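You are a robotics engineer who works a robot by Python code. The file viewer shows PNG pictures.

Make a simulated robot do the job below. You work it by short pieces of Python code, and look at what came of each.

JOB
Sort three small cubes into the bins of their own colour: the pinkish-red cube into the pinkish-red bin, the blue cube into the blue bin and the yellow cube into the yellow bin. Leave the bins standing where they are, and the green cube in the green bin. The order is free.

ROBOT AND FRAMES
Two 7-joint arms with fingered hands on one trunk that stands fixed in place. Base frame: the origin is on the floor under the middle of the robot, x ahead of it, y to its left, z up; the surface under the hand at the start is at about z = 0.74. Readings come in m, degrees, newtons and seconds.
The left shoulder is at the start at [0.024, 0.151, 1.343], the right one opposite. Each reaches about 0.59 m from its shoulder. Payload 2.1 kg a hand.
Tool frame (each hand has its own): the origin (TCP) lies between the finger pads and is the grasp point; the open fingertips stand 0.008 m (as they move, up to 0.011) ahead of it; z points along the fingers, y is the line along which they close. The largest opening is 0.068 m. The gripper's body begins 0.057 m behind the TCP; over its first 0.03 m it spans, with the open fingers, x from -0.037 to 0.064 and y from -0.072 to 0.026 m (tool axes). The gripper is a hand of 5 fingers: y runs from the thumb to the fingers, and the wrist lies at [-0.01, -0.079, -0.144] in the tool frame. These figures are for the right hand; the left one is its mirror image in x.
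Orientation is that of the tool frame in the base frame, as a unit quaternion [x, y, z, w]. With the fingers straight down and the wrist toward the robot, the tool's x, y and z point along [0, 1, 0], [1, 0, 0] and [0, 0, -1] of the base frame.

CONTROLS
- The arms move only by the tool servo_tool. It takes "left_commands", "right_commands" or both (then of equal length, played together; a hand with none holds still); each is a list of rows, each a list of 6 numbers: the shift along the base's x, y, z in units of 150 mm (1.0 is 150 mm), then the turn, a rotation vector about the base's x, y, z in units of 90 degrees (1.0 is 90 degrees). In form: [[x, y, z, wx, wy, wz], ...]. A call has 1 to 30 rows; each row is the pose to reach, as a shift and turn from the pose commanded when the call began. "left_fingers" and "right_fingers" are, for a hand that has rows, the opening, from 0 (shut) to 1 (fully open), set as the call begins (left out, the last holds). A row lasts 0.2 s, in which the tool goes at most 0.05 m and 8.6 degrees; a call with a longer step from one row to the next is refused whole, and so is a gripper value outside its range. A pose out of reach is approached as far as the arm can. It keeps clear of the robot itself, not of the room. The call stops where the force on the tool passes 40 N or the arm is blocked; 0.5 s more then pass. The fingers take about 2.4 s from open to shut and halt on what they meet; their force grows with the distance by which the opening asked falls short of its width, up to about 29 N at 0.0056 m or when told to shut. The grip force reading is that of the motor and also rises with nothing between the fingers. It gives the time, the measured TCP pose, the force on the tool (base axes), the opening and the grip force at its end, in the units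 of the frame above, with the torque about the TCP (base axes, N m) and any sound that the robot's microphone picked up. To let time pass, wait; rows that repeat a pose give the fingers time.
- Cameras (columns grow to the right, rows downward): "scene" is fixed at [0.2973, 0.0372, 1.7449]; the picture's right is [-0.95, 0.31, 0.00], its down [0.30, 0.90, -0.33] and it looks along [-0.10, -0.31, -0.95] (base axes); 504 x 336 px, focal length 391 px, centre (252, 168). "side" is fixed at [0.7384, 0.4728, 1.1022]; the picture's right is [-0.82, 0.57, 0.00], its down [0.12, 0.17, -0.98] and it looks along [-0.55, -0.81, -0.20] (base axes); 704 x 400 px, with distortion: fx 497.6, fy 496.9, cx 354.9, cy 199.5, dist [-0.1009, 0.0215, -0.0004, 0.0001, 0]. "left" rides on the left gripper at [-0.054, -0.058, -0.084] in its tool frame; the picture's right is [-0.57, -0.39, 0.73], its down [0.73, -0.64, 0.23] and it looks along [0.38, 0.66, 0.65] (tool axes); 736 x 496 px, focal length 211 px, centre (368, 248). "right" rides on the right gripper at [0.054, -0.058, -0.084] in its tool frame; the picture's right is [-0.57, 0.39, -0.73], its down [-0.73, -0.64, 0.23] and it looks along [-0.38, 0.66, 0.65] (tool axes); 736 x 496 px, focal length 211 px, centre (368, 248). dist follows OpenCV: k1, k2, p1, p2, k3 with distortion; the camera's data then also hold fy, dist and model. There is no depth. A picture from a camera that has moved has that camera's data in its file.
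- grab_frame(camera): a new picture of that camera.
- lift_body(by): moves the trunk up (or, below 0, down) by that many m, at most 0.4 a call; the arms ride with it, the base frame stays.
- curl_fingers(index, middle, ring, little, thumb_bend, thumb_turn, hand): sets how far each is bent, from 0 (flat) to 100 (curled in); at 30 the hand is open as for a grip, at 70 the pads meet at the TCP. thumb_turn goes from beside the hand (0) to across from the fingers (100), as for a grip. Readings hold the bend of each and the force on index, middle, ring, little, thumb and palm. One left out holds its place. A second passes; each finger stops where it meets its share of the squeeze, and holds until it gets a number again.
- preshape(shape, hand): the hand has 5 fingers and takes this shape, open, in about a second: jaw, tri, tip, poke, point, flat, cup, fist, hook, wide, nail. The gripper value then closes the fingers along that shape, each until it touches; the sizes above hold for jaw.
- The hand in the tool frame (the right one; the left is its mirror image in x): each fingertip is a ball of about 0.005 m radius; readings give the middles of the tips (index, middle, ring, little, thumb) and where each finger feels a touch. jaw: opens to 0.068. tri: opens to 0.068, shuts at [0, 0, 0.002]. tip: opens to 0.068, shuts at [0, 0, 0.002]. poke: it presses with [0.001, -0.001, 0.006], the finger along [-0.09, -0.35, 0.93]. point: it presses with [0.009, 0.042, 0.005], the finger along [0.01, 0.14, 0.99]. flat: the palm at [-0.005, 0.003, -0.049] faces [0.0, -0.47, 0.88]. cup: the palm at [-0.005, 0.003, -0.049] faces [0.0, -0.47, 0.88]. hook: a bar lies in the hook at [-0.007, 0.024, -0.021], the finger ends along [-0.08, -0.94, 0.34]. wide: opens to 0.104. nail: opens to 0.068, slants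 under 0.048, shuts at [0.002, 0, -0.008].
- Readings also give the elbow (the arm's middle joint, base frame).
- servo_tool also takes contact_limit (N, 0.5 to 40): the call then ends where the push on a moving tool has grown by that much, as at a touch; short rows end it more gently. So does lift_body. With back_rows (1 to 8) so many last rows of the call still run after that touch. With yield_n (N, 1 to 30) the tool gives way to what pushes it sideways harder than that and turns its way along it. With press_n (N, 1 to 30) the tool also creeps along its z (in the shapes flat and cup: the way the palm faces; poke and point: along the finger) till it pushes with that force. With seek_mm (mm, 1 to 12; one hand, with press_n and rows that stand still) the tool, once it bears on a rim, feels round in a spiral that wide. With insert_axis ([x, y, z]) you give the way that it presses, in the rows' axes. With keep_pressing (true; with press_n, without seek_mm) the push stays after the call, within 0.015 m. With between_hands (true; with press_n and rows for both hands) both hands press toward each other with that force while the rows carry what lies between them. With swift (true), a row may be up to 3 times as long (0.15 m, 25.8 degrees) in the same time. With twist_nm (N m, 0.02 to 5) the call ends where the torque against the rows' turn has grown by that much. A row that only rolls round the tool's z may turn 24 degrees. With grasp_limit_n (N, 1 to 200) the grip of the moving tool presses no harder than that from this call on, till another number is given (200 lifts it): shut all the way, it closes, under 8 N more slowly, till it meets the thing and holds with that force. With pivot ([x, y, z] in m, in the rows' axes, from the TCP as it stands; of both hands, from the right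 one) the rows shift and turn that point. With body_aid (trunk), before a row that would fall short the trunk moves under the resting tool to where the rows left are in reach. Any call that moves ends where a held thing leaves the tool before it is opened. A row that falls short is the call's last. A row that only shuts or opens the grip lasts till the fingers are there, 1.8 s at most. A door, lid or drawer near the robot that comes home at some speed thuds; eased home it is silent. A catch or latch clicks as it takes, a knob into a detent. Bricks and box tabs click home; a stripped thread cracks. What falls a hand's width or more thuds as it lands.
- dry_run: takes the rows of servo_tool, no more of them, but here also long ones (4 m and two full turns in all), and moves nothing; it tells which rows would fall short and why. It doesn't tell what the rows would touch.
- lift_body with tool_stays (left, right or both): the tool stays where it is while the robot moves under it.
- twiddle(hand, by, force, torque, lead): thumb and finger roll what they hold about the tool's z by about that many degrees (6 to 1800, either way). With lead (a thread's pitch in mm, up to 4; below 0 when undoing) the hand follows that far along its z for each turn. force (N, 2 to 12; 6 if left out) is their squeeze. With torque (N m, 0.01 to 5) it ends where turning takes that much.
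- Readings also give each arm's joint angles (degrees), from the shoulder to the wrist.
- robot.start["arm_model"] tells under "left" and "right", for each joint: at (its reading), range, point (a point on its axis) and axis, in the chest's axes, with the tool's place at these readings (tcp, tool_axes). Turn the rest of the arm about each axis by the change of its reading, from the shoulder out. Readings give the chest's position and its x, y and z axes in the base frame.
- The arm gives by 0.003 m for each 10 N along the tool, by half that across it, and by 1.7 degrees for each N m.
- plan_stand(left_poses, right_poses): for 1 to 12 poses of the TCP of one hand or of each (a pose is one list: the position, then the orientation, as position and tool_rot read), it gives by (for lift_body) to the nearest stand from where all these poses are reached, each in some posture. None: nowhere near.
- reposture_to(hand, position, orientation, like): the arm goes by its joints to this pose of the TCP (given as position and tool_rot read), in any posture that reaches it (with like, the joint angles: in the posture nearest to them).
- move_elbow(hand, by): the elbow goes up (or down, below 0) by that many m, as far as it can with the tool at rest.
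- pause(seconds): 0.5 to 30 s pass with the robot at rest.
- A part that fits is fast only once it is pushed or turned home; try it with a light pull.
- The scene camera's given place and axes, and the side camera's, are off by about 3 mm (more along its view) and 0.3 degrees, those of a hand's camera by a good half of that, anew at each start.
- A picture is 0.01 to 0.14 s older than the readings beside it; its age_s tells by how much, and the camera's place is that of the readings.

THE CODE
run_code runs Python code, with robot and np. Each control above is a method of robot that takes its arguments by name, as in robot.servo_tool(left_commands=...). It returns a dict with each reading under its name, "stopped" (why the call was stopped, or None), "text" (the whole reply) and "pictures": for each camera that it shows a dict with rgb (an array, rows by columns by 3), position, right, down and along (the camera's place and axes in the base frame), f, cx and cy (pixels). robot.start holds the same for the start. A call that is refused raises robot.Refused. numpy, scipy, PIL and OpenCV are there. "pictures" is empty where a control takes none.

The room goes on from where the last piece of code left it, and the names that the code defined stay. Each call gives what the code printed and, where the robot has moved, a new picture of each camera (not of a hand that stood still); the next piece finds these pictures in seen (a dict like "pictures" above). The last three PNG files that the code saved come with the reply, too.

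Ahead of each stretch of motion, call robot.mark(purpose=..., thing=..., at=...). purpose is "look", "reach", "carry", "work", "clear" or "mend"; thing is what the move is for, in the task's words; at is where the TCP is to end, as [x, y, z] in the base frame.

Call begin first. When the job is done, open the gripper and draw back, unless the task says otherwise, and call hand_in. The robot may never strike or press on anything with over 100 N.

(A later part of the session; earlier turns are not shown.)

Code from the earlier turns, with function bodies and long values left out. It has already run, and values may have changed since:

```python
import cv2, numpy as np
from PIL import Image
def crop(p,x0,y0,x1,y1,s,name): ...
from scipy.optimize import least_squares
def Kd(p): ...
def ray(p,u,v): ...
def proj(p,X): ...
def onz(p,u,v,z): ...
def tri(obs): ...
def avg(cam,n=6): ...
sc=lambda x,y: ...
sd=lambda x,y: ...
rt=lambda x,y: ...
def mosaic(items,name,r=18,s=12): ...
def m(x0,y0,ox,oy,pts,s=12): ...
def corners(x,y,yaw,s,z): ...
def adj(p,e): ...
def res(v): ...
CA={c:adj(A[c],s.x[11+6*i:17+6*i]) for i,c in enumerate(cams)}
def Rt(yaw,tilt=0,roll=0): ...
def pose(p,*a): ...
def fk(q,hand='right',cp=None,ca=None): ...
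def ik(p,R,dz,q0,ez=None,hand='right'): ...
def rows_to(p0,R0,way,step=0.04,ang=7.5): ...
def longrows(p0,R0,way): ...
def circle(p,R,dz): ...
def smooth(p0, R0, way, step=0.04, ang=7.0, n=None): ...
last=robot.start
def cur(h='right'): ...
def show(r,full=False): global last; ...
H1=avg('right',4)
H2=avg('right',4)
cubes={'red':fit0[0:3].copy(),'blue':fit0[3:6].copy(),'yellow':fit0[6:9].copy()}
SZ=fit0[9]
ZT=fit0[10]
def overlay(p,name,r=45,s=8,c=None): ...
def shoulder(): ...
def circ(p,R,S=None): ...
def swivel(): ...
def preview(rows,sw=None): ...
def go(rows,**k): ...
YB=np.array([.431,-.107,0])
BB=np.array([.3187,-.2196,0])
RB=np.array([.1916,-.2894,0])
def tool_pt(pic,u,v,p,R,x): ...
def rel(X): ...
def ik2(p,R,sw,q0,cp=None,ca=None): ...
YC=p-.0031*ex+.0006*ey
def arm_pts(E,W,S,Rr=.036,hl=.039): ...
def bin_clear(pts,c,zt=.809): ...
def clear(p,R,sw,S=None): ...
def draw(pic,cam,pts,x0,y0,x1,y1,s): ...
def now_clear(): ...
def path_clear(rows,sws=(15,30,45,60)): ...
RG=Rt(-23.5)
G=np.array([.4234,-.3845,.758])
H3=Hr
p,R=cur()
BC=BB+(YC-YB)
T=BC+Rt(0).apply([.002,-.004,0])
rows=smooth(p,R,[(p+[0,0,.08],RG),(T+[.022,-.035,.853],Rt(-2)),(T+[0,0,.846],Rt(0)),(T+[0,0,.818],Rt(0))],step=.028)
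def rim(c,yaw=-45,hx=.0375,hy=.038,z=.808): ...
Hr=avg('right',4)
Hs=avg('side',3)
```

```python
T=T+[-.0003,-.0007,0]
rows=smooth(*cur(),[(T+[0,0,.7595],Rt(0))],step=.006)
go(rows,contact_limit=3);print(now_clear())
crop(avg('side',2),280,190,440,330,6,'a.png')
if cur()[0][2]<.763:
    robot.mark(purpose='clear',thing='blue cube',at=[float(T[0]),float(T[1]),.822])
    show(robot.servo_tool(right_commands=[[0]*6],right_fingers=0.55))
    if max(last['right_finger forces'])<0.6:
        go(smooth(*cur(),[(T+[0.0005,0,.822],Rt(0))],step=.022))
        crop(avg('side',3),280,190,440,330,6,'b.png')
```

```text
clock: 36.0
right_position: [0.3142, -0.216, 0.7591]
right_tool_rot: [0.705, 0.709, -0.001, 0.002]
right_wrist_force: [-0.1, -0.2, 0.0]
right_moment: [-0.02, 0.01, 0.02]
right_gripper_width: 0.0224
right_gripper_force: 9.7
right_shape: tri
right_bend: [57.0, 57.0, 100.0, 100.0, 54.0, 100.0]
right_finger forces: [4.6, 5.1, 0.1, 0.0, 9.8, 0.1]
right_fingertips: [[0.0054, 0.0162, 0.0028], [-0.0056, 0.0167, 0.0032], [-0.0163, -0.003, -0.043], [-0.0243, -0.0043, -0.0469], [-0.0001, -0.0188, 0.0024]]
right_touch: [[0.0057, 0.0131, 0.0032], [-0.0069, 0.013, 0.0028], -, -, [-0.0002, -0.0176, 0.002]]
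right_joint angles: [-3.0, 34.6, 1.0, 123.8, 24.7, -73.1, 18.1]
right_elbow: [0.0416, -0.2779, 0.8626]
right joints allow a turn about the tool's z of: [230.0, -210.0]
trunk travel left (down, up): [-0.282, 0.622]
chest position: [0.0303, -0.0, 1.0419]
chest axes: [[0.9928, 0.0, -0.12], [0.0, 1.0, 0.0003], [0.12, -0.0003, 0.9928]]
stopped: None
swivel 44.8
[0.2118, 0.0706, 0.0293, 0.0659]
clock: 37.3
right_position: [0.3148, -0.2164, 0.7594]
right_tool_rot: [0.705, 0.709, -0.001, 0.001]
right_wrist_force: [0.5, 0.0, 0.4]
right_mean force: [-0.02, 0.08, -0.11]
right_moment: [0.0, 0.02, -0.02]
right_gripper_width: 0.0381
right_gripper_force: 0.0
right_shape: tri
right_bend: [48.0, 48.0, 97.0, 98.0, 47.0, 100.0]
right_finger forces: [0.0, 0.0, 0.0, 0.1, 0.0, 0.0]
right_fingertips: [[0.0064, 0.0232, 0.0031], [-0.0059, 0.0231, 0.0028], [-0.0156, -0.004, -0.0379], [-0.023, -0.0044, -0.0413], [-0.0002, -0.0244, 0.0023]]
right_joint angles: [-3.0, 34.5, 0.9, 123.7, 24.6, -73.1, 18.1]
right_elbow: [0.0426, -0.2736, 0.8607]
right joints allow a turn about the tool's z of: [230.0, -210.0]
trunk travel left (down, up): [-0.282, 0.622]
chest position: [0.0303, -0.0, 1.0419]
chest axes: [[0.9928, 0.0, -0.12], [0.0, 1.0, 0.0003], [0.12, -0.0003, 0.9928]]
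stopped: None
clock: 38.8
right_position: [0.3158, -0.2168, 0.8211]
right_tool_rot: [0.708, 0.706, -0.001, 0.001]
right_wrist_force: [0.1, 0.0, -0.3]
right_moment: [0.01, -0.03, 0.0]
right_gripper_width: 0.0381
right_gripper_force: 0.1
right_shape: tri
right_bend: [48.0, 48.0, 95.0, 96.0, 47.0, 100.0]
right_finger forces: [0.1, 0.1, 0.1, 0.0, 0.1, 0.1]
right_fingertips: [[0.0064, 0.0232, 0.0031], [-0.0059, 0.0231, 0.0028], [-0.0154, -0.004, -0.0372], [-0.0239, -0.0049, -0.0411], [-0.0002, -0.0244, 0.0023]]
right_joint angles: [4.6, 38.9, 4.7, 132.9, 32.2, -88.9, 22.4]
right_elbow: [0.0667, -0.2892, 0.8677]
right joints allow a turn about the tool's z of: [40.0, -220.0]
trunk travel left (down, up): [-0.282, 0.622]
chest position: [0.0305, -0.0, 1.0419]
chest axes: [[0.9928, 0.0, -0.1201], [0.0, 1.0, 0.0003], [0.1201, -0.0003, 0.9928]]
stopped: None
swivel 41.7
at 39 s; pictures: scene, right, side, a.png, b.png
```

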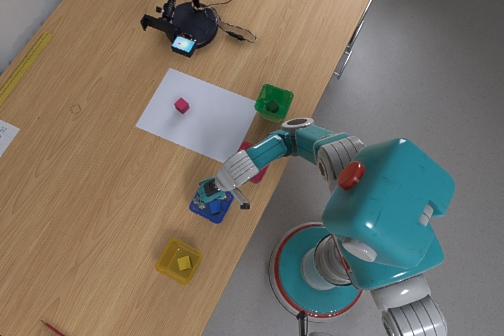

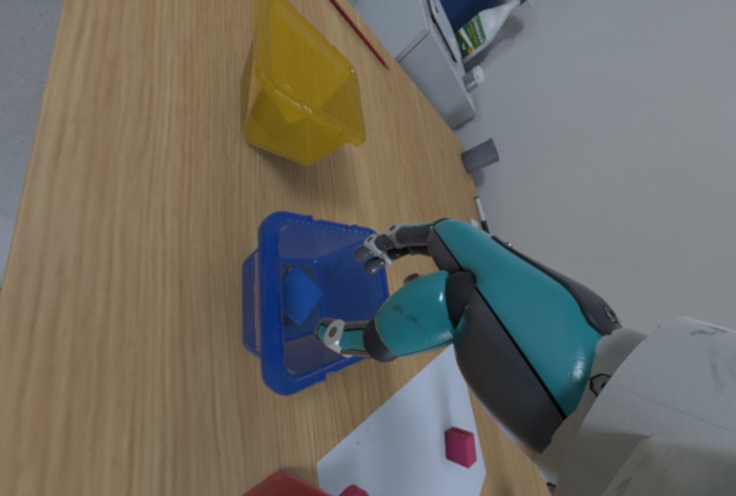

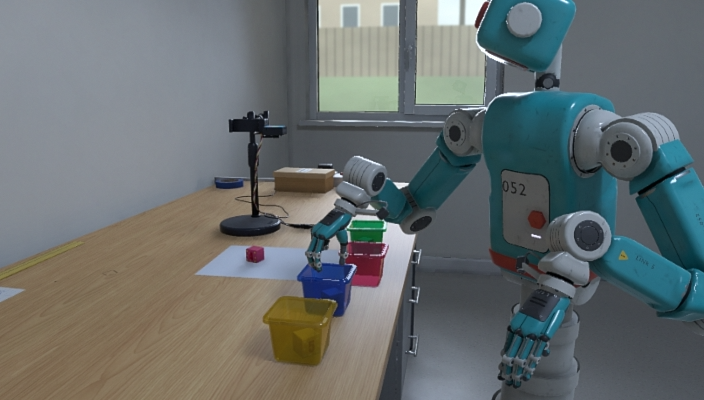

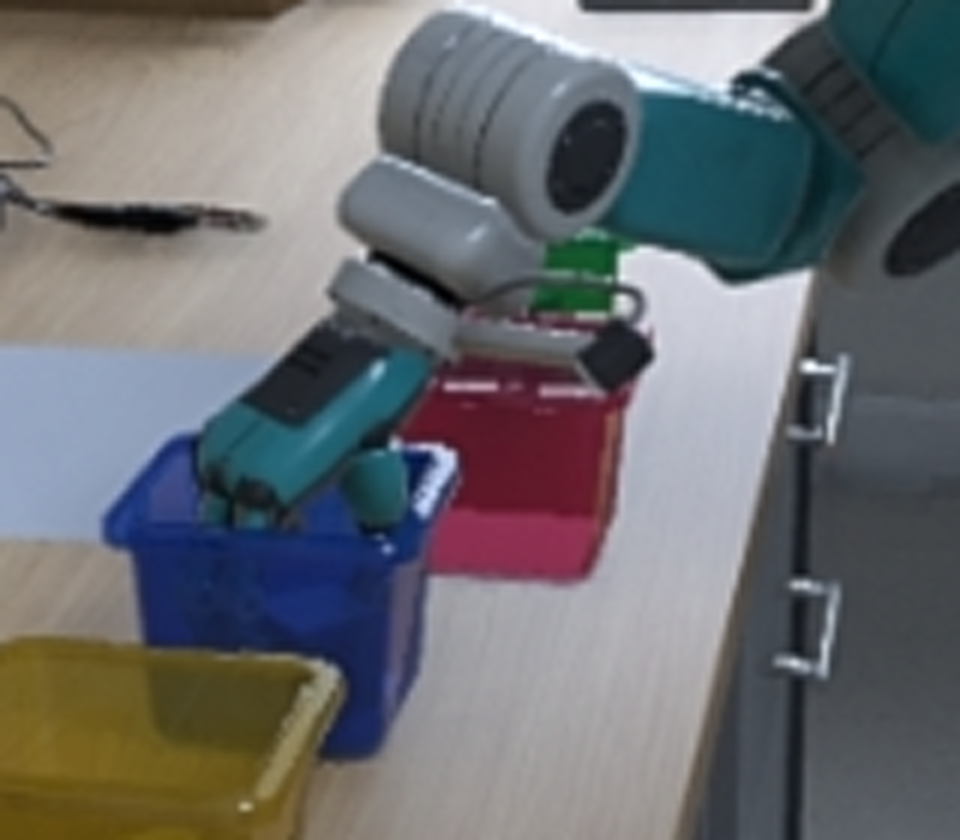

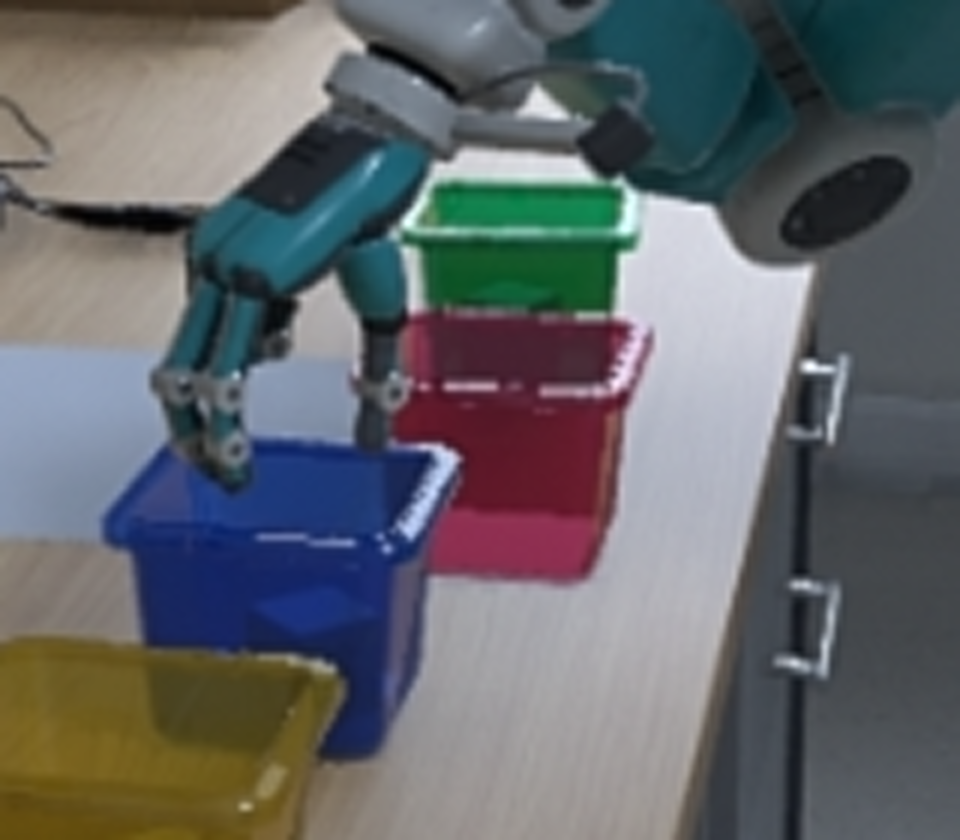

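```python
H4=avg('right',4)
ob=[(H2,1,m(424,382,980,0,[(1283,128),(1280,290),(1355,410),(1354,245)],7)),(H2,0,m(424,382,980,0,[(1140,128),(1122,278),(1198,393)],7)),
    (H3,1,m(397,408,700,0,[(1157,230),(1112,410)],5)),(H3,0,m(397,408,700,0,[(972,166),(904,315)],5)),
    (H1,1,m(282,383,0,0,[(238,123),(294,201),(230,310),(168,230)],8)),(H1,0,m(282,383,0,0,[(182,123),(110,225)],8))]
def rs(v):
    r=[]
    for pic,t,pts in ob:
        pr=proj(pic,corners(*v[:3],v[3],ZT+t*v[3]))
        for q in pts:
            d=pr-q;r+=list(d[np.argmin((d**2).sum(1))])
    return r
s2=least_squares(rs,np.r_[cubes['red'],SZ],x_scale=[.001,.001,1,.001]);print(s2.x,s2.cost)
cubes['red']=s2.x[:3]
Image.fromarray(overlay(H4,'red',35,8)).save('a.png')
p,R=cur();G=np.array([s2.x[0],s2.x[1],.758]);RG=Rt(-60,5)
rows=smooth(p,R,[(p+[.003,-.014,.014],Rt(-2)),((.32,-.35,.825),Rt(-32,3)),(G+[0,.012,.042],RG),(G+[0,0,.025],RG),(G,RG)],step=.028)
path_clear(rows);print(robot.dry_run(right_commands=rows)['text'])
```

```text
[ 3.17163395e-01 -5.33041601e-01  2.96312729e+01  2.90598907e-02] 10.190127022892183
red origin 423 413 scale 8
[ 0.317 -0.229  0.828] W [ 0.238 -0.235  0.971] 0.22 [0.0343, 0.0349, 0.0427, 0.062]
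[ 0.319 -0.256  0.831] W [ 0.238 -0.254  0.974] 0.226 [0.0344, 0.0345, 0.0482, 0.0642]
[ 0.319 -0.284  0.831] W [ 0.237 -0.271  0.973] 0.235 [0.0332, 0.0328, 0.0532, 0.0656]
[ 0.32  -0.311  0.828] W [ 0.238 -0.289  0.969] 0.246 [0.0319, 0.0319, 0.0569, 0.0671]
[ 0.32  -0.339  0.825] W [ 0.24  -0.307  0.966] 0.259 [0.029, 0.0309, 0.0593, 0.068]
[ 0.319 -0.366  0.822] W [ 0.242 -0.326  0.962] 0.274 [0.0253, 0.03, 0.0606, 0.0689]
[ 0.319 -0.394  0.818] W [ 0.245 -0.346  0.957] 0.291 [0.0195, 0.0297, 0.0617, 0.0693]
[ 0.319 -0.421  0.815] W [ 0.248 -0.367  0.953] 0.309 [0.0161, 0.0307, 0.0617, 0.0698]
[ 0.318 -0.448  0.811] W [ 0.252 -0.388  0.949] 0.327 [0.0159, 0.0323, 0.0611, 0.0709]
[ 0.318 -0.476  0.806] W [ 0.255 -0.41   0.944] 0.347 [0.0202, 0.036, 0.0626, 0.0729]
[ 0.317 -0.503  0.801] W [ 0.259 -0.432  0.938] 0.368 [0.0303, 0.0428, 0.0675, 0.0767]
[ 0.317 -0.528  0.79 ] W [ 0.263 -0.454  0.927] 0.39 [0.0457, 0.0529, 0.0733, 0.0824]
[ 0.317 -0.533  0.769] W [ 0.263 -0.459  0.906] 0.4 [0.0484, 0.0524, 0.0684, 0.0759]
[ 0.317 -0.533  0.758] W [ 0.263 -0.459  0.895] 0.404 [0.0463, 0.0509, 0.0656, 0.0715]
every row is in reach
right fingertips at the last pose, as now bent (base frame): [[0.332, -0.551, 0.757], [0.322, -0.557, 0.757], [0.298, -0.535, 0.794], [0.29, -0.538, 0.798], [0.303, -0.512, 0.753]]
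at 39 s; pictures: scene, side, a.png
```

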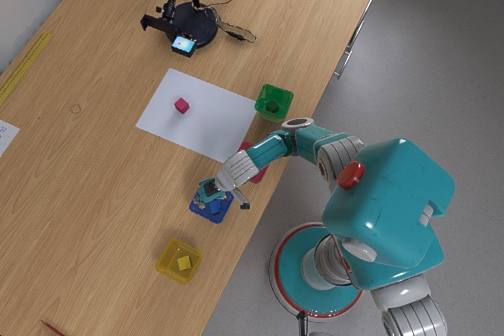

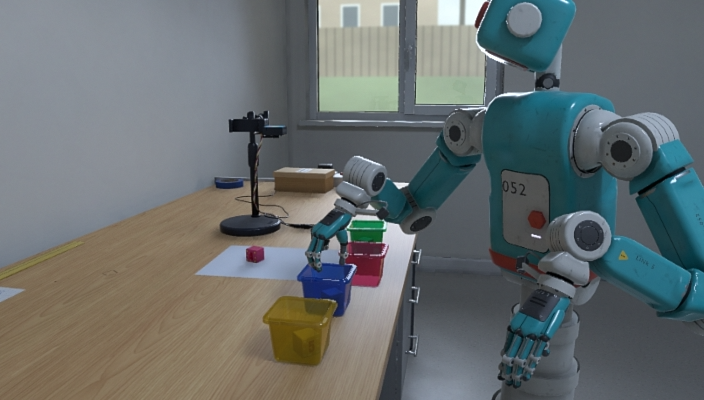

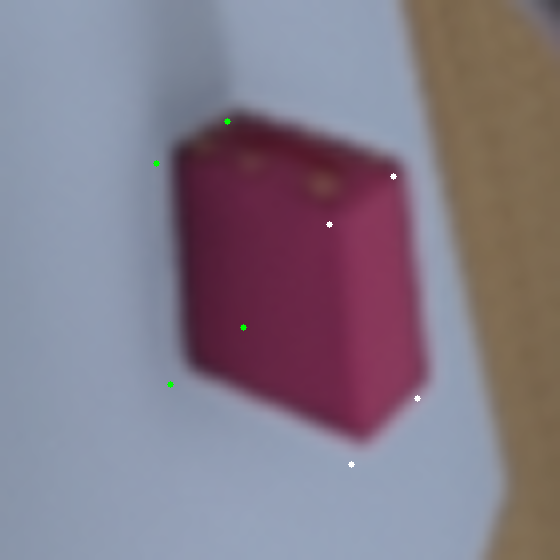

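```python
cubes['red']=np.array([.319,-.532,29.7])
G=np.array([.319,-.532,.758]);RG=Rt(-60,4)
rows=smooth(p,R,[(p+[.003,-.014,.018],Rt(-2)),((.32,-.35,.825),Rt(-32,2)),(G+[0,.008,.044],RG),(G+[0,0,.028],RG),(G,RG)],step=.025)
robot.mark(purpose='reach',thing='pinkish-red cube',at=G.tolist())
go(rows,right_fingers=.78);print(now_clear())
Hr=avg('right',4)
Image.fromarray(overlay(Hr,'red',70,6)).save('a.png')
crop(avg('side',3),210,100,400,290,5,'b.png')
```

```text
clock: 42.9
right_position: [0.3164, -0.5334, 0.758]
right_tool_rot: [0.965, 0.261, 0.01, 0.032]
right_wrist_force: [-0.3, 0.0, 0.0]
right_moment: [-0.01, -0.01, -0.01]
right_gripper_width: 0.0537
right_gripper_force: 0.0
right_shape: tri
right_bend: [39.0, 39.0, 95.0, 96.0, 38.0, 99.0]
right_finger forces: [0.0, 0.0, 0.0, 0.1, 0.0, 0.0]
right_fingertips: [[0.0063, 0.0307, 0.0031], [-0.0058, 0.0314, 0.0027], [-0.0154, -0.004, -0.0372], [-0.0239, -0.0049, -0.0411], [-0.0001, -0.0309, 0.0022]]
right_joint angles: [27.1, 47.7, 19.4, 49.0, 17.2, -51.9, 24.3]
right_elbow: [0.1178, -0.3175, 0.918]
right joints allow a turn about the tool's z of: [40.0, -30.0]
trunk travel left (down, up): [-0.282, 0.622]
chest position: [0.0302, -0.0006, 1.0426]
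chest axes: [[0.9927, 0.0002, -0.1204], [0.0, 1.0, 0.0012], [0.1204, -0.0012, 0.9927]]
stopped: None
swivel 36.1
[0.2975, 0.1564, 0.0586, 0.0774]
red origin 272 217 scale 6
at 43 s; pictures: scene, right, side, a.png, b.png
```

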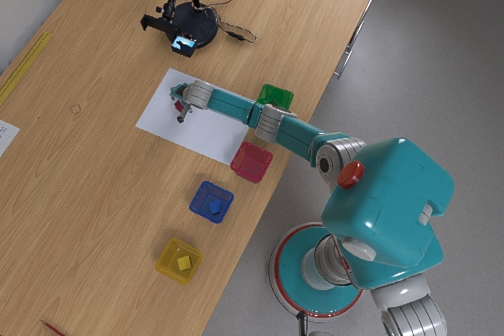

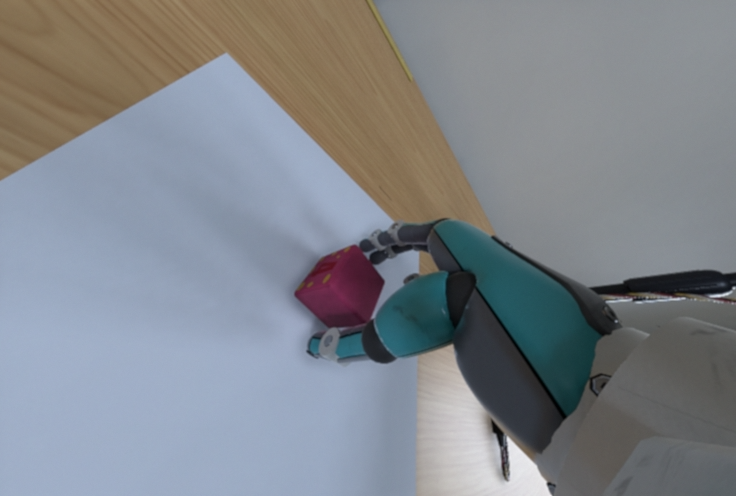

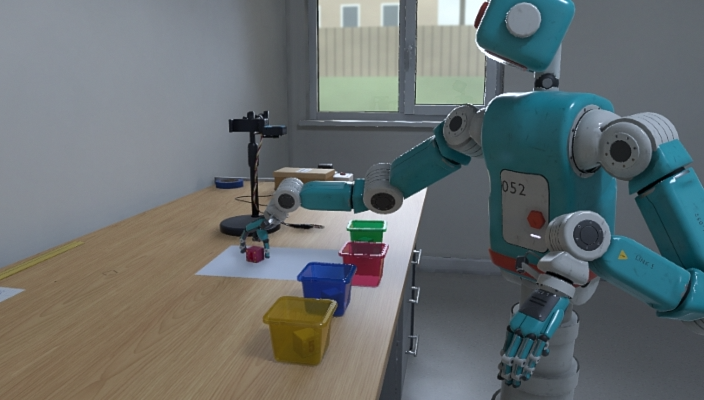

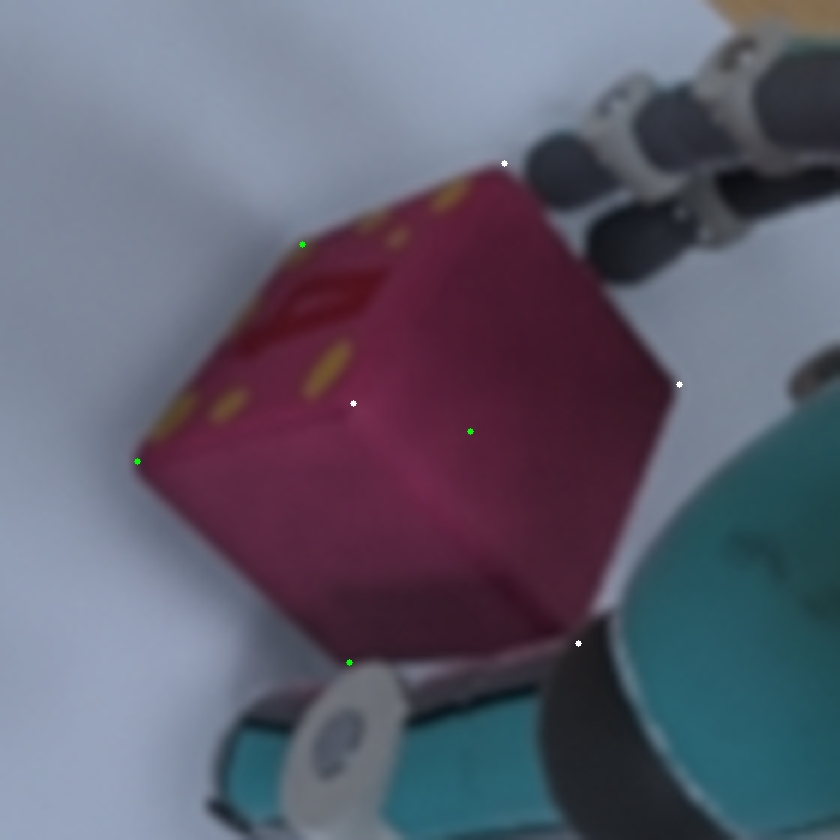

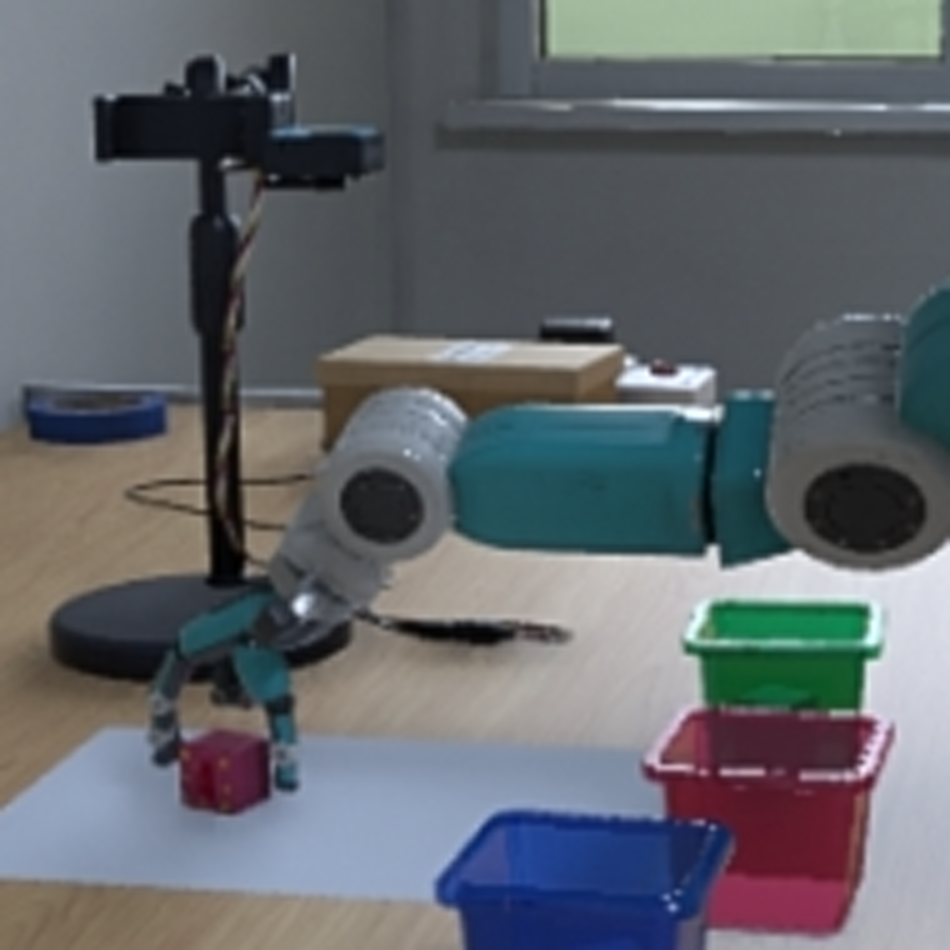

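```python
Hc=avg('scene',6)
show(robot.servo_tool(right_commands=[[0]*6],right_fingers=0,grasp_limit_n=10))
RC=RB+[-.0008,0,0]
Image.fromarray(draw(Hc,CA['scene'],np.r_[rim(RC,-46),rim(BC),rim(YC)],150,130,290,290,7)).save('a.png')
p,R=cur()
def chest_at(dz):
    a=np.arcsin(.1204-.55*dz);return np.array([.0303-.09*dz,0,1.042+dz]),[[np.cos(a),0,-np.sin(a)],[0,1,0],[np.sin(a),0,np.cos(a)]]
for dz in[.08,.11]:
    cp,ca=chest_at(dz)
    for yaw in[-90,0]:
        for sw in[35,55]:
            q=np.array(last['right_joint angles'])
            for P_,y in[((.27,-.42,.775+dz),-60),(RC+[0,0,.845],yaw),(RC+[0,0,.76],yaw)]:
                q,pts=ik2(np.array(P_),Rt(y),sw,q,cp,ca);print(dz,yaw,sw,np.round(P_,3),q.round(),pts[3].round(3))
        print(robot.dry_run(right_commands=longrows(p,R,[((.27,-.42,.775),Rt(-60)),(RC+[0,0,.845-dz],Rt(yaw)),(RC+[0,0,.76-dz],Rt(yaw))]))['text'])
```

```text
clock: 45.0
right_position: [0.3164, -0.5334, 0.758]
right_tool_rot: [0.965, 0.261, 0.01, 0.032]
right_wrist_force: [0.1, 0.3, 0.3]
right_mean force: [0.0, -0.04, 0.14]
right_moment: [-0.01, -0.01, 0.01]
right_gripper_width: 0.0229
right_gripper_force: 10.3
right_shape: tri
right_bend: [57.0, 58.0, 98.0, 99.0, 53.0, 100.0]
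right_finger forces: [4.6, 4.9, 0.1, 0.0, 9.5, 0.0]
right_fingertips: [[0.006, 0.0149, 0.003], [-0.006, 0.0149, 0.0018], [-0.0158, -0.0042, -0.0392], [-0.0239, -0.0046, -0.0427], [0.0011, -0.0202, 0.0018]]
right_touch: [[0.0062, 0.0129, 0.0032], [-0.0056, 0.0113, 0.0017], -, -, [0.0006, -0.0179, 0.0023]]
right_joint angles: [27.1, 47.7, 19.4, 49.0, 17.2, -51.9, 24.4]
right_elbow: [0.1178, -0.3175, 0.918]
right joints allow a turn about the tool's z of: [40.0, -30.0]
trunk travel left (down, up): [-0.282, 0.622]
chest position: [0.0303, -0.0007, 1.0426]
chest axes: [[0.9927, 0.0001, -0.1204], [0.0, 1.0, 0.0012], [0.1204, -0.0012, 0.9927]]
stopped: None
0.08 -90 35 [ 0.27  -0.42   0.855] [ -2.  33.  31. 103.  11. -83.  38.] [ 0.042 -0.28   0.944]
0.08 -90 35 [ 0.191 -0.289  0.845] [ -18.   24.    9.  137.  -13. -116.   85.] [-0.011 -0.242  0.929]
0.08 -90 35 [ 0.191 -0.289  0.76 ] [-20.  20.   2. 116. -18. -95.  95.] [-0.021 -0.225  0.924]
0.08 -90 55 [ 0.27  -0.42   0.855] [-11.  47.  24. 103.  20. -78.  54.] [ 0.024 -0.315  0.978]
0.08 -90 55 [ 0.191 -0.289  0.845] [ -20.   42.    1.  137.    3. -118.  107.] [-0.002 -0.296  0.963]
0.08 -90 55 [ 0.191 -0.289  0.76 ] [-19.  36. -10. 116.  -6. -98. 112.] [-0.007 -0.275  0.947]
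every row is in reach
right fingertips at the last pose, as now bent (base frame): [[0.198, -0.304, 0.677], [0.186, -0.303, 0.678], [0.176, -0.284, 0.718], [0.168, -0.283, 0.722], [0.193, -0.269, 0.677]]
0.08 0 35 [ 0.27  -0.42   0.855] [ -2.  33.  31. 103.  11. -83.  38.] [ 0.042 -0.28   0.944]
0.08 0 35 [ 0.191 -0.289  0.845] [-26.   8.  47. 134.  46. -81. -26.] [-0.053 -0.197  0.928]
0.08 0 35 [ 0.191 -0.289  0.76 ] [-25.   3.  40. 113.  43. -62. -41.] [-0.049 -0.176  0.922]
0.08 0 55 [ 0.27  -0.42   0.855] [-11.  47.  24. 103.  20. -78.  54.] [ 0.024 -0.315  0.978]
0.08 0 55 [ 0.191 -0.289  0.845] [-39.  20.  41. 134.  49. -67. -13.] [-0.081 -0.241  0.963]
0.08 0 55 [ 0.191 -0.289  0.76 ] [-34.  16.  30. 113.  45. -50. -26.] [-0.071 -0.221  0.946]
every row is in reach
right fingertips at the last pose, as now bent (base frame): [[0.207, -0.283, 0.677], [0.207, -0.295, 0.678], [0.187, -0.305, 0.718], [0.186, -0.313, 0.722], [0.172, -0.287, 0.677]]
0.11 -90 35 [ 0.27  -0.42   0.885] [ -3.  33.  31. 102.  11. -82.  38.] [ 0.041 -0.28   0.975]
0.11 -90 35 [ 0.191 -0.289  0.845] [ -20.   23.    6.  130.  -14. -109.   89.] [-0.018 -0.236  0.958]
0.11 -90 35 [ 0.191 -0.289  0.76 ] [-19.  19.   0. 106. -19. -88.  98.] [-0.017 -0.221  0.951]
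0.11 -90 55 [ 0.27  -0.42   0.885] [-12.  47.  23. 102.  20. -78.  54.] [ 0.024 -0.315  1.008]
0.11 -90 55 [ 0.191 -0.289  0.845] [ -20.   40.   -4.  130.   -0. -111.  108.] [-0.006 -0.289  0.988]
0.11 -90 55 [ 0.191 -0.289  0.76 ] [-17.  34. -14. 106.  -8. -92. 114.] [-0.002 -0.268  0.971]
every row is in reach
right fingertips at the last pose, as now bent (base frame): [[0.198, -0.304, 0.647], [0.186, -0.303, 0.648], [0.176, -0.284, 0.688], [0.168, -0.283, 0.692], [0.193, -0.269, 0.647]]
0.11 0 35 [ 0.27  -0.42   0.885] [ -3.  33.  31. 102.  11. -82.  38.] [ 0.041 -0.28   0.975]
0.11 0 35 [ 0.191 -0.289  0.845] [-27.   6.  44. 127.  44. -74. -31.] [-0.055 -0.188  0.956]
0.11 0 35 [ 0.191 -0.289  0.76 ] [-24.   3.  38. 104.  44. -55. -45.] [-0.044 -0.177  0.949]
0.11 0 55 [ 0.27  -0.42   0.885] [-12.  47.  23. 102.  20. -78.  54.] [ 0.024 -0.315  1.008]
0.11 0 55 [ 0.191 -0.289  0.845] [-38.  19.  36. 127.  46. -61. -17.] [-0.081 -0.234  0.987]
0.11 0 55 [ 0.191 -0.289  0.76 ] [-32.  16.  26. 104.  46. -44. -30.] [-0.064 -0.22   0.97 ]
every row is in reach
right fingertips at the last pose, as now bent (base frame): [[0.207, -0.283, 0.647], [0.207, -0.295, 0.648], [0.187, -0.305, 0.688], [0.186, -0.313, 0.692], [0.172, -0.287, 0.647]]
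at 45 s; pictures: scene, right, side, a.png
```

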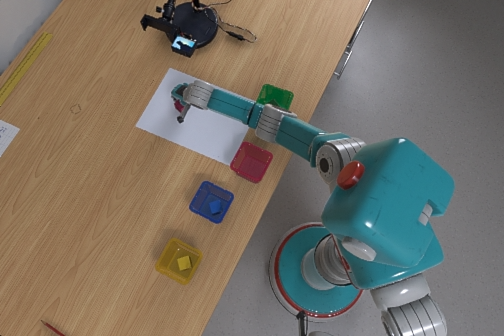

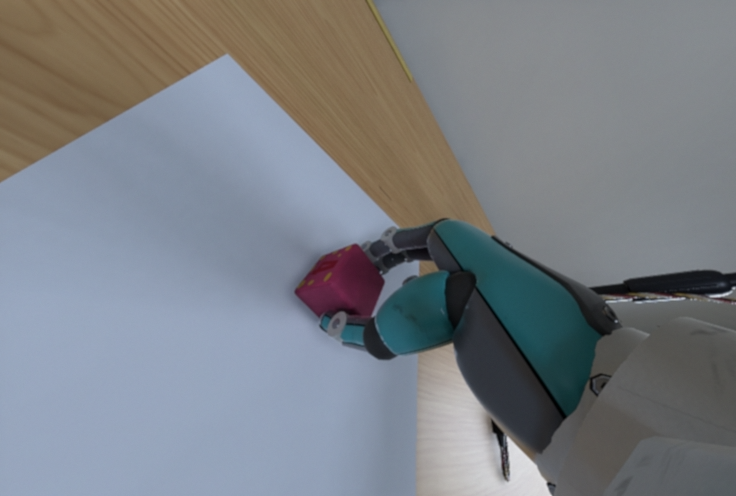

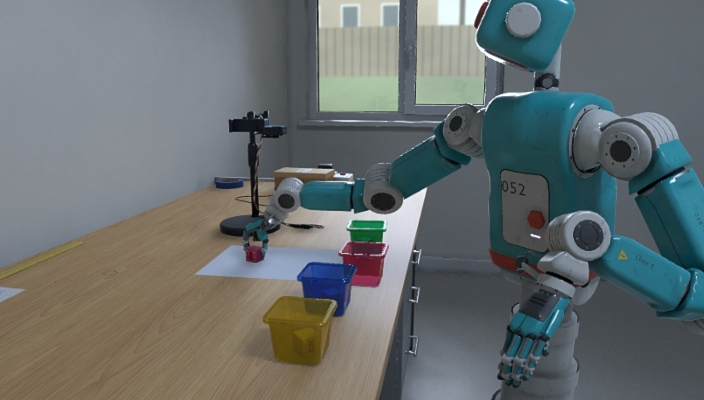

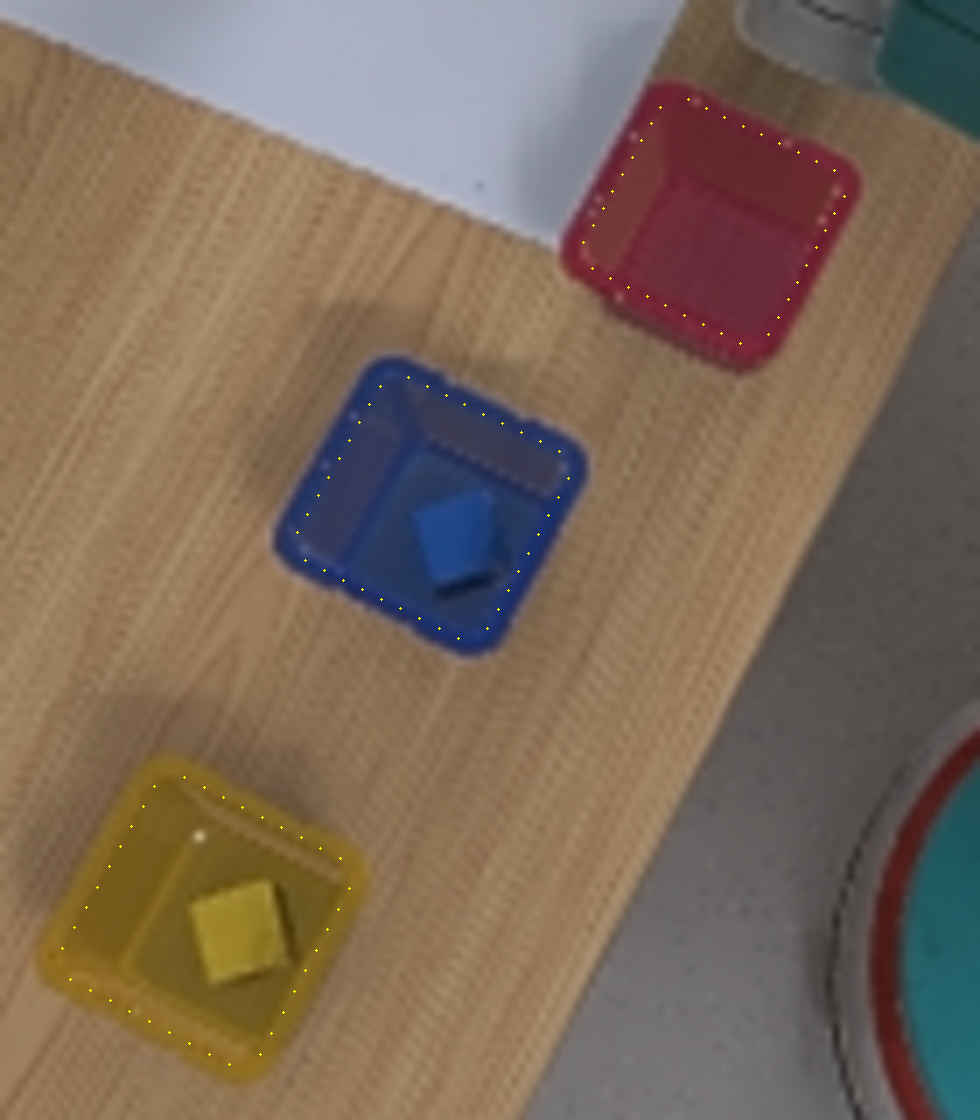

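```python
RC=RB+[0,.0003,0];RR=Rt(-1);T=RC+RR.apply([.0025,-.004,0])
robot.mark(purpose='carry',thing='pinkish-red cube',at=[float(T[0]),float(T[1]),.7605])
rows=smooth(p,R,[(p+[0,0,.022],R),((.272,-.43,.778),Rt(-40,1))],step=.025)
path_clear(rows,(25,35,45,55))
pe=np.array((.272,-.43,.778))
assert min(min(clear(pe,Rt(-40,1),sw)[1]) for sw in(25,35,45,55))>.015
go(rows);print(now_clear())
assert last['stopped'] is None and last['right_gripper_force']>7
show(robot.lift_body(by=.08));print(swivel(),now_clear())
p,R=cur()
rows=smooth(p,R,[(T+[.018,-.03,.853],Rt(-4)),(T+[0,0,.846],RR),(T+[0,0,.818],RR)],step=.026,ang=6.5)
path_clear(rows,(25,35,45,55))
assert last['stopped'] is None and p[2]>.85
go(rows);print(now_clear())
Hr=avg('right',4);Hs=avg('side',3)
Image.fromarray(draw(Hr,Hr,rim(RC,-46),180,160,460,440,3.5)).save('a.png')
Image.fromarray(draw(Hs,CA['side'],rim(RC,-46),300,170,460,310,6)).save('b.png')
```

```text
[ 0.314 -0.528  0.766] W [ 0.26  -0.458  0.905] 0.398 [0.0472, 0.0562, 0.0682, 0.073]
[ 0.307 -0.51   0.773] W [ 0.249 -0.445  0.913] 0.379 [0.0354, 0.0488, 0.0652, 0.0665]
[ 0.298 -0.491  0.776] W [ 0.238 -0.43   0.916] 0.361 [0.0307, 0.0469, 0.0581, 0.0609]
[ 0.29  -0.472  0.778] W [ 0.226 -0.416  0.919] 0.343 [0.0305, 0.0479, 0.0526, 0.0564]
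[ 0.282 -0.453  0.778] W [ 0.216 -0.402  0.92 ] 0.326 [0.0328, 0.052, 0.05, 0.0538]
[ 0.275 -0.438  0.778] W [ 0.207 -0.391  0.92 ] 0.313 [0.0304, 0.0513, 0.0508, 0.0536]
[ 0.272 -0.43   0.778] W [ 0.203 -0.385  0.921] 0.307 [0.0297, 0.0505, 0.0521, 0.0536]
clock: 46.9
right_position: [0.2719, -0.4281, 0.7771]
right_tool_rot: [0.908, 0.42, 0.005, 0.01]
right_wrist_force: [-0.5, 0.1, -0.5]
right_moment: [-0.01, -0.02, 0.0]
right_gripper_width: 0.0234
right_gripper_force: 9.6
right_shape: tri
right_bend: [58.0, 59.0, 100.0, 100.0, 53.0, 100.0]
right_finger forces: [4.7, 5.2, 0.0, 0.1, 9.8, 0.1]
right_fingertips: [[0.006, 0.0149, 0.003], [-0.006, 0.013, 0.0021], [-0.0167, -0.002, -0.0429], [-0.0231, -0.0024, -0.047], [0.0001, -0.0197, 0.0024]]
right_touch: [[0.005, 0.012, 0.002], [-0.0055, 0.0118, 0.0026], -, -, [-0.0004, -0.0178, 0.0015]]
right_joint angles: [-10.0, 39.1, 36.7, 102.2, 29.8, -70.5, 21.2]
right_elbow: [0.0206, -0.3005, 0.878]
right joints allow a turn about the tool's z of: [140.0, -100.0]
trunk travel left (down, up): [-0.282, 0.622]
chest position: [0.0294, -0.0004, 1.0433]
chest axes: [[0.9928, 0.0001, -0.1198], [0.0, 1.0, 0.0009], [0.1198, -0.0009, 0.9928]]
stopped: None
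swivel 45.1
[0.309, 0.1673, 0.064, 0.0511]
clock: 48.5
right_position: [0.2726, -0.4293, 0.8568]
right_tool_rot: [0.908, 0.42, 0.005, 0.008]
right_wrist_force: [0.4, 0.4, -0.6]
right_moment: [0.01, 0.02, 0.02]
right_gripper_width: 0.0234
right_gripper_force: 10.1
right_shape: tri
right_bend: [58.0, 59.0, 100.0, 100.0, 53.0, 100.0]
right_finger forces: [4.3, 5.7, 0.0, 0.0, 10.0, 0.1]
right_fingertips: [[0.006, 0.0149, 0.003], [-0.0061, 0.0154, 0.0013], [-0.016, -0.0022, -0.044], [-0.0231, -0.0024, -0.047], [0.0001, -0.0197, 0.0024]]
right_touch: [[0.0057, 0.0121, 0.0019], [-0.0066, 0.0119, 0.0019], -, -, [-0.0001, -0.0184, 0.0021]]
right_joint angles: [-6.9, 36.6, 36.0, 100.1, 26.9, -72.1, 18.0]
right_elbow: [0.0249, -0.2922, 0.954]
trunk travel left (down, up): [-0.362, 0.542]
chest position: [0.0195, -0.0008, 1.1236]
chest axes: [[0.9968, 0.0001, -0.0803], [0.0, 1.0, 0.0009], [0.0803, -0.0009, 0.9968]]
stopped: None
39.54074006993694 [0.3442, 0.2128, 0.1244, 0.1203]
[ 0.267 -0.419  0.856] W [ 0.196 -0.378  0.999] 0.304 [0.1025, 0.1163, 0.1223, 0.1313]
[ 0.255 -0.399  0.856] W [ 0.18  -0.367  0.999] 0.288 [0.1028, 0.1171, 0.1239, 0.1315]
[ 0.243 -0.379  0.855] W [ 0.165 -0.355  0.998] 0.272 [0.1058, 0.119, 0.1273, 0.1336]
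[ 0.231 -0.359  0.854] W [ 0.151 -0.343  0.997] 0.257 [0.1097, 0.1215, 0.1321, 0.1371]
[ 0.218 -0.338  0.853] W [ 0.138 -0.331  0.997] 0.243 [0.1149, 0.1256, 0.1362, 0.1421]
[ 0.205 -0.316  0.851] W [ 0.125 -0.318  0.995] 0.229 [0.1215, 0.1297, 0.1379, 0.1442]
[ 0.193 -0.295  0.846] W [ 0.113 -0.302  0.99 ] 0.216 [0.1272, 0.1325, 0.1369, 0.1423]
[ 0.188 -0.287  0.828] W [ 0.109 -0.296  0.972] 0.221 [0.1193, 0.1218, 0.1259, 0.1312]
[ 0.188 -0.287  0.818] W [ 0.108 -0.295  0.962] 0.228 [0.1124, 0.1151, 0.1192, 0.1245]
clock: 51.2
right_position: [0.1882, -0.2869, 0.8194]
right_tool_rot: [0.712, 0.702, -0.001, 0.001]
right_wrist_force: [-0.1, 0.5, -0.3]
right_moment: [-0.02, -0.01, -0.02]
right_gripper_width: 0.0227
right_gripper_force: 10.3
right_shape: tri
right_bend: [58.0, 59.0, 100.0, 100.0, 53.0, 100.0]
right_finger forces: [4.4, 5.8, 0.1, 0.1, 10.0, 0.0]
right_fingertips: [[0.0059, 0.015, 0.0034], [-0.0055, 0.0133, 0.0018], [-0.016, -0.0022, -0.044], [-0.0231, -0.0024, -0.047], [0.0007, -0.0212, 0.002]]
right_touch: [[0.0047, 0.0124, 0.0023], [-0.0058, 0.0113, 0.0025], -, -, [-0.0007, -0.018, 0.0012]]
right_joint angles: [-39.8, 19.5, 35.3, 129.6, 44.7, -59.2, -13.0]
right_elbow: [-0.088, -0.2365, 0.9634]
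right joints allow a turn about the tool's z of: [40.0, -210.0]
trunk travel left (down, up): [-0.362, 0.542]
chest position: [0.0186, 0.0003, 1.1239]
chest axes: [[0.9968, 0.0, -0.0795], [0.0, 1.0, 0.0004], [0.0795, -0.0004, 0.9968]]
stopped: None
swivel 56.9
[0.3601, 0.2279, 0.127, 0.1444]
at 51 s; pictures: scene, right, left, side, a.png, b.png
```

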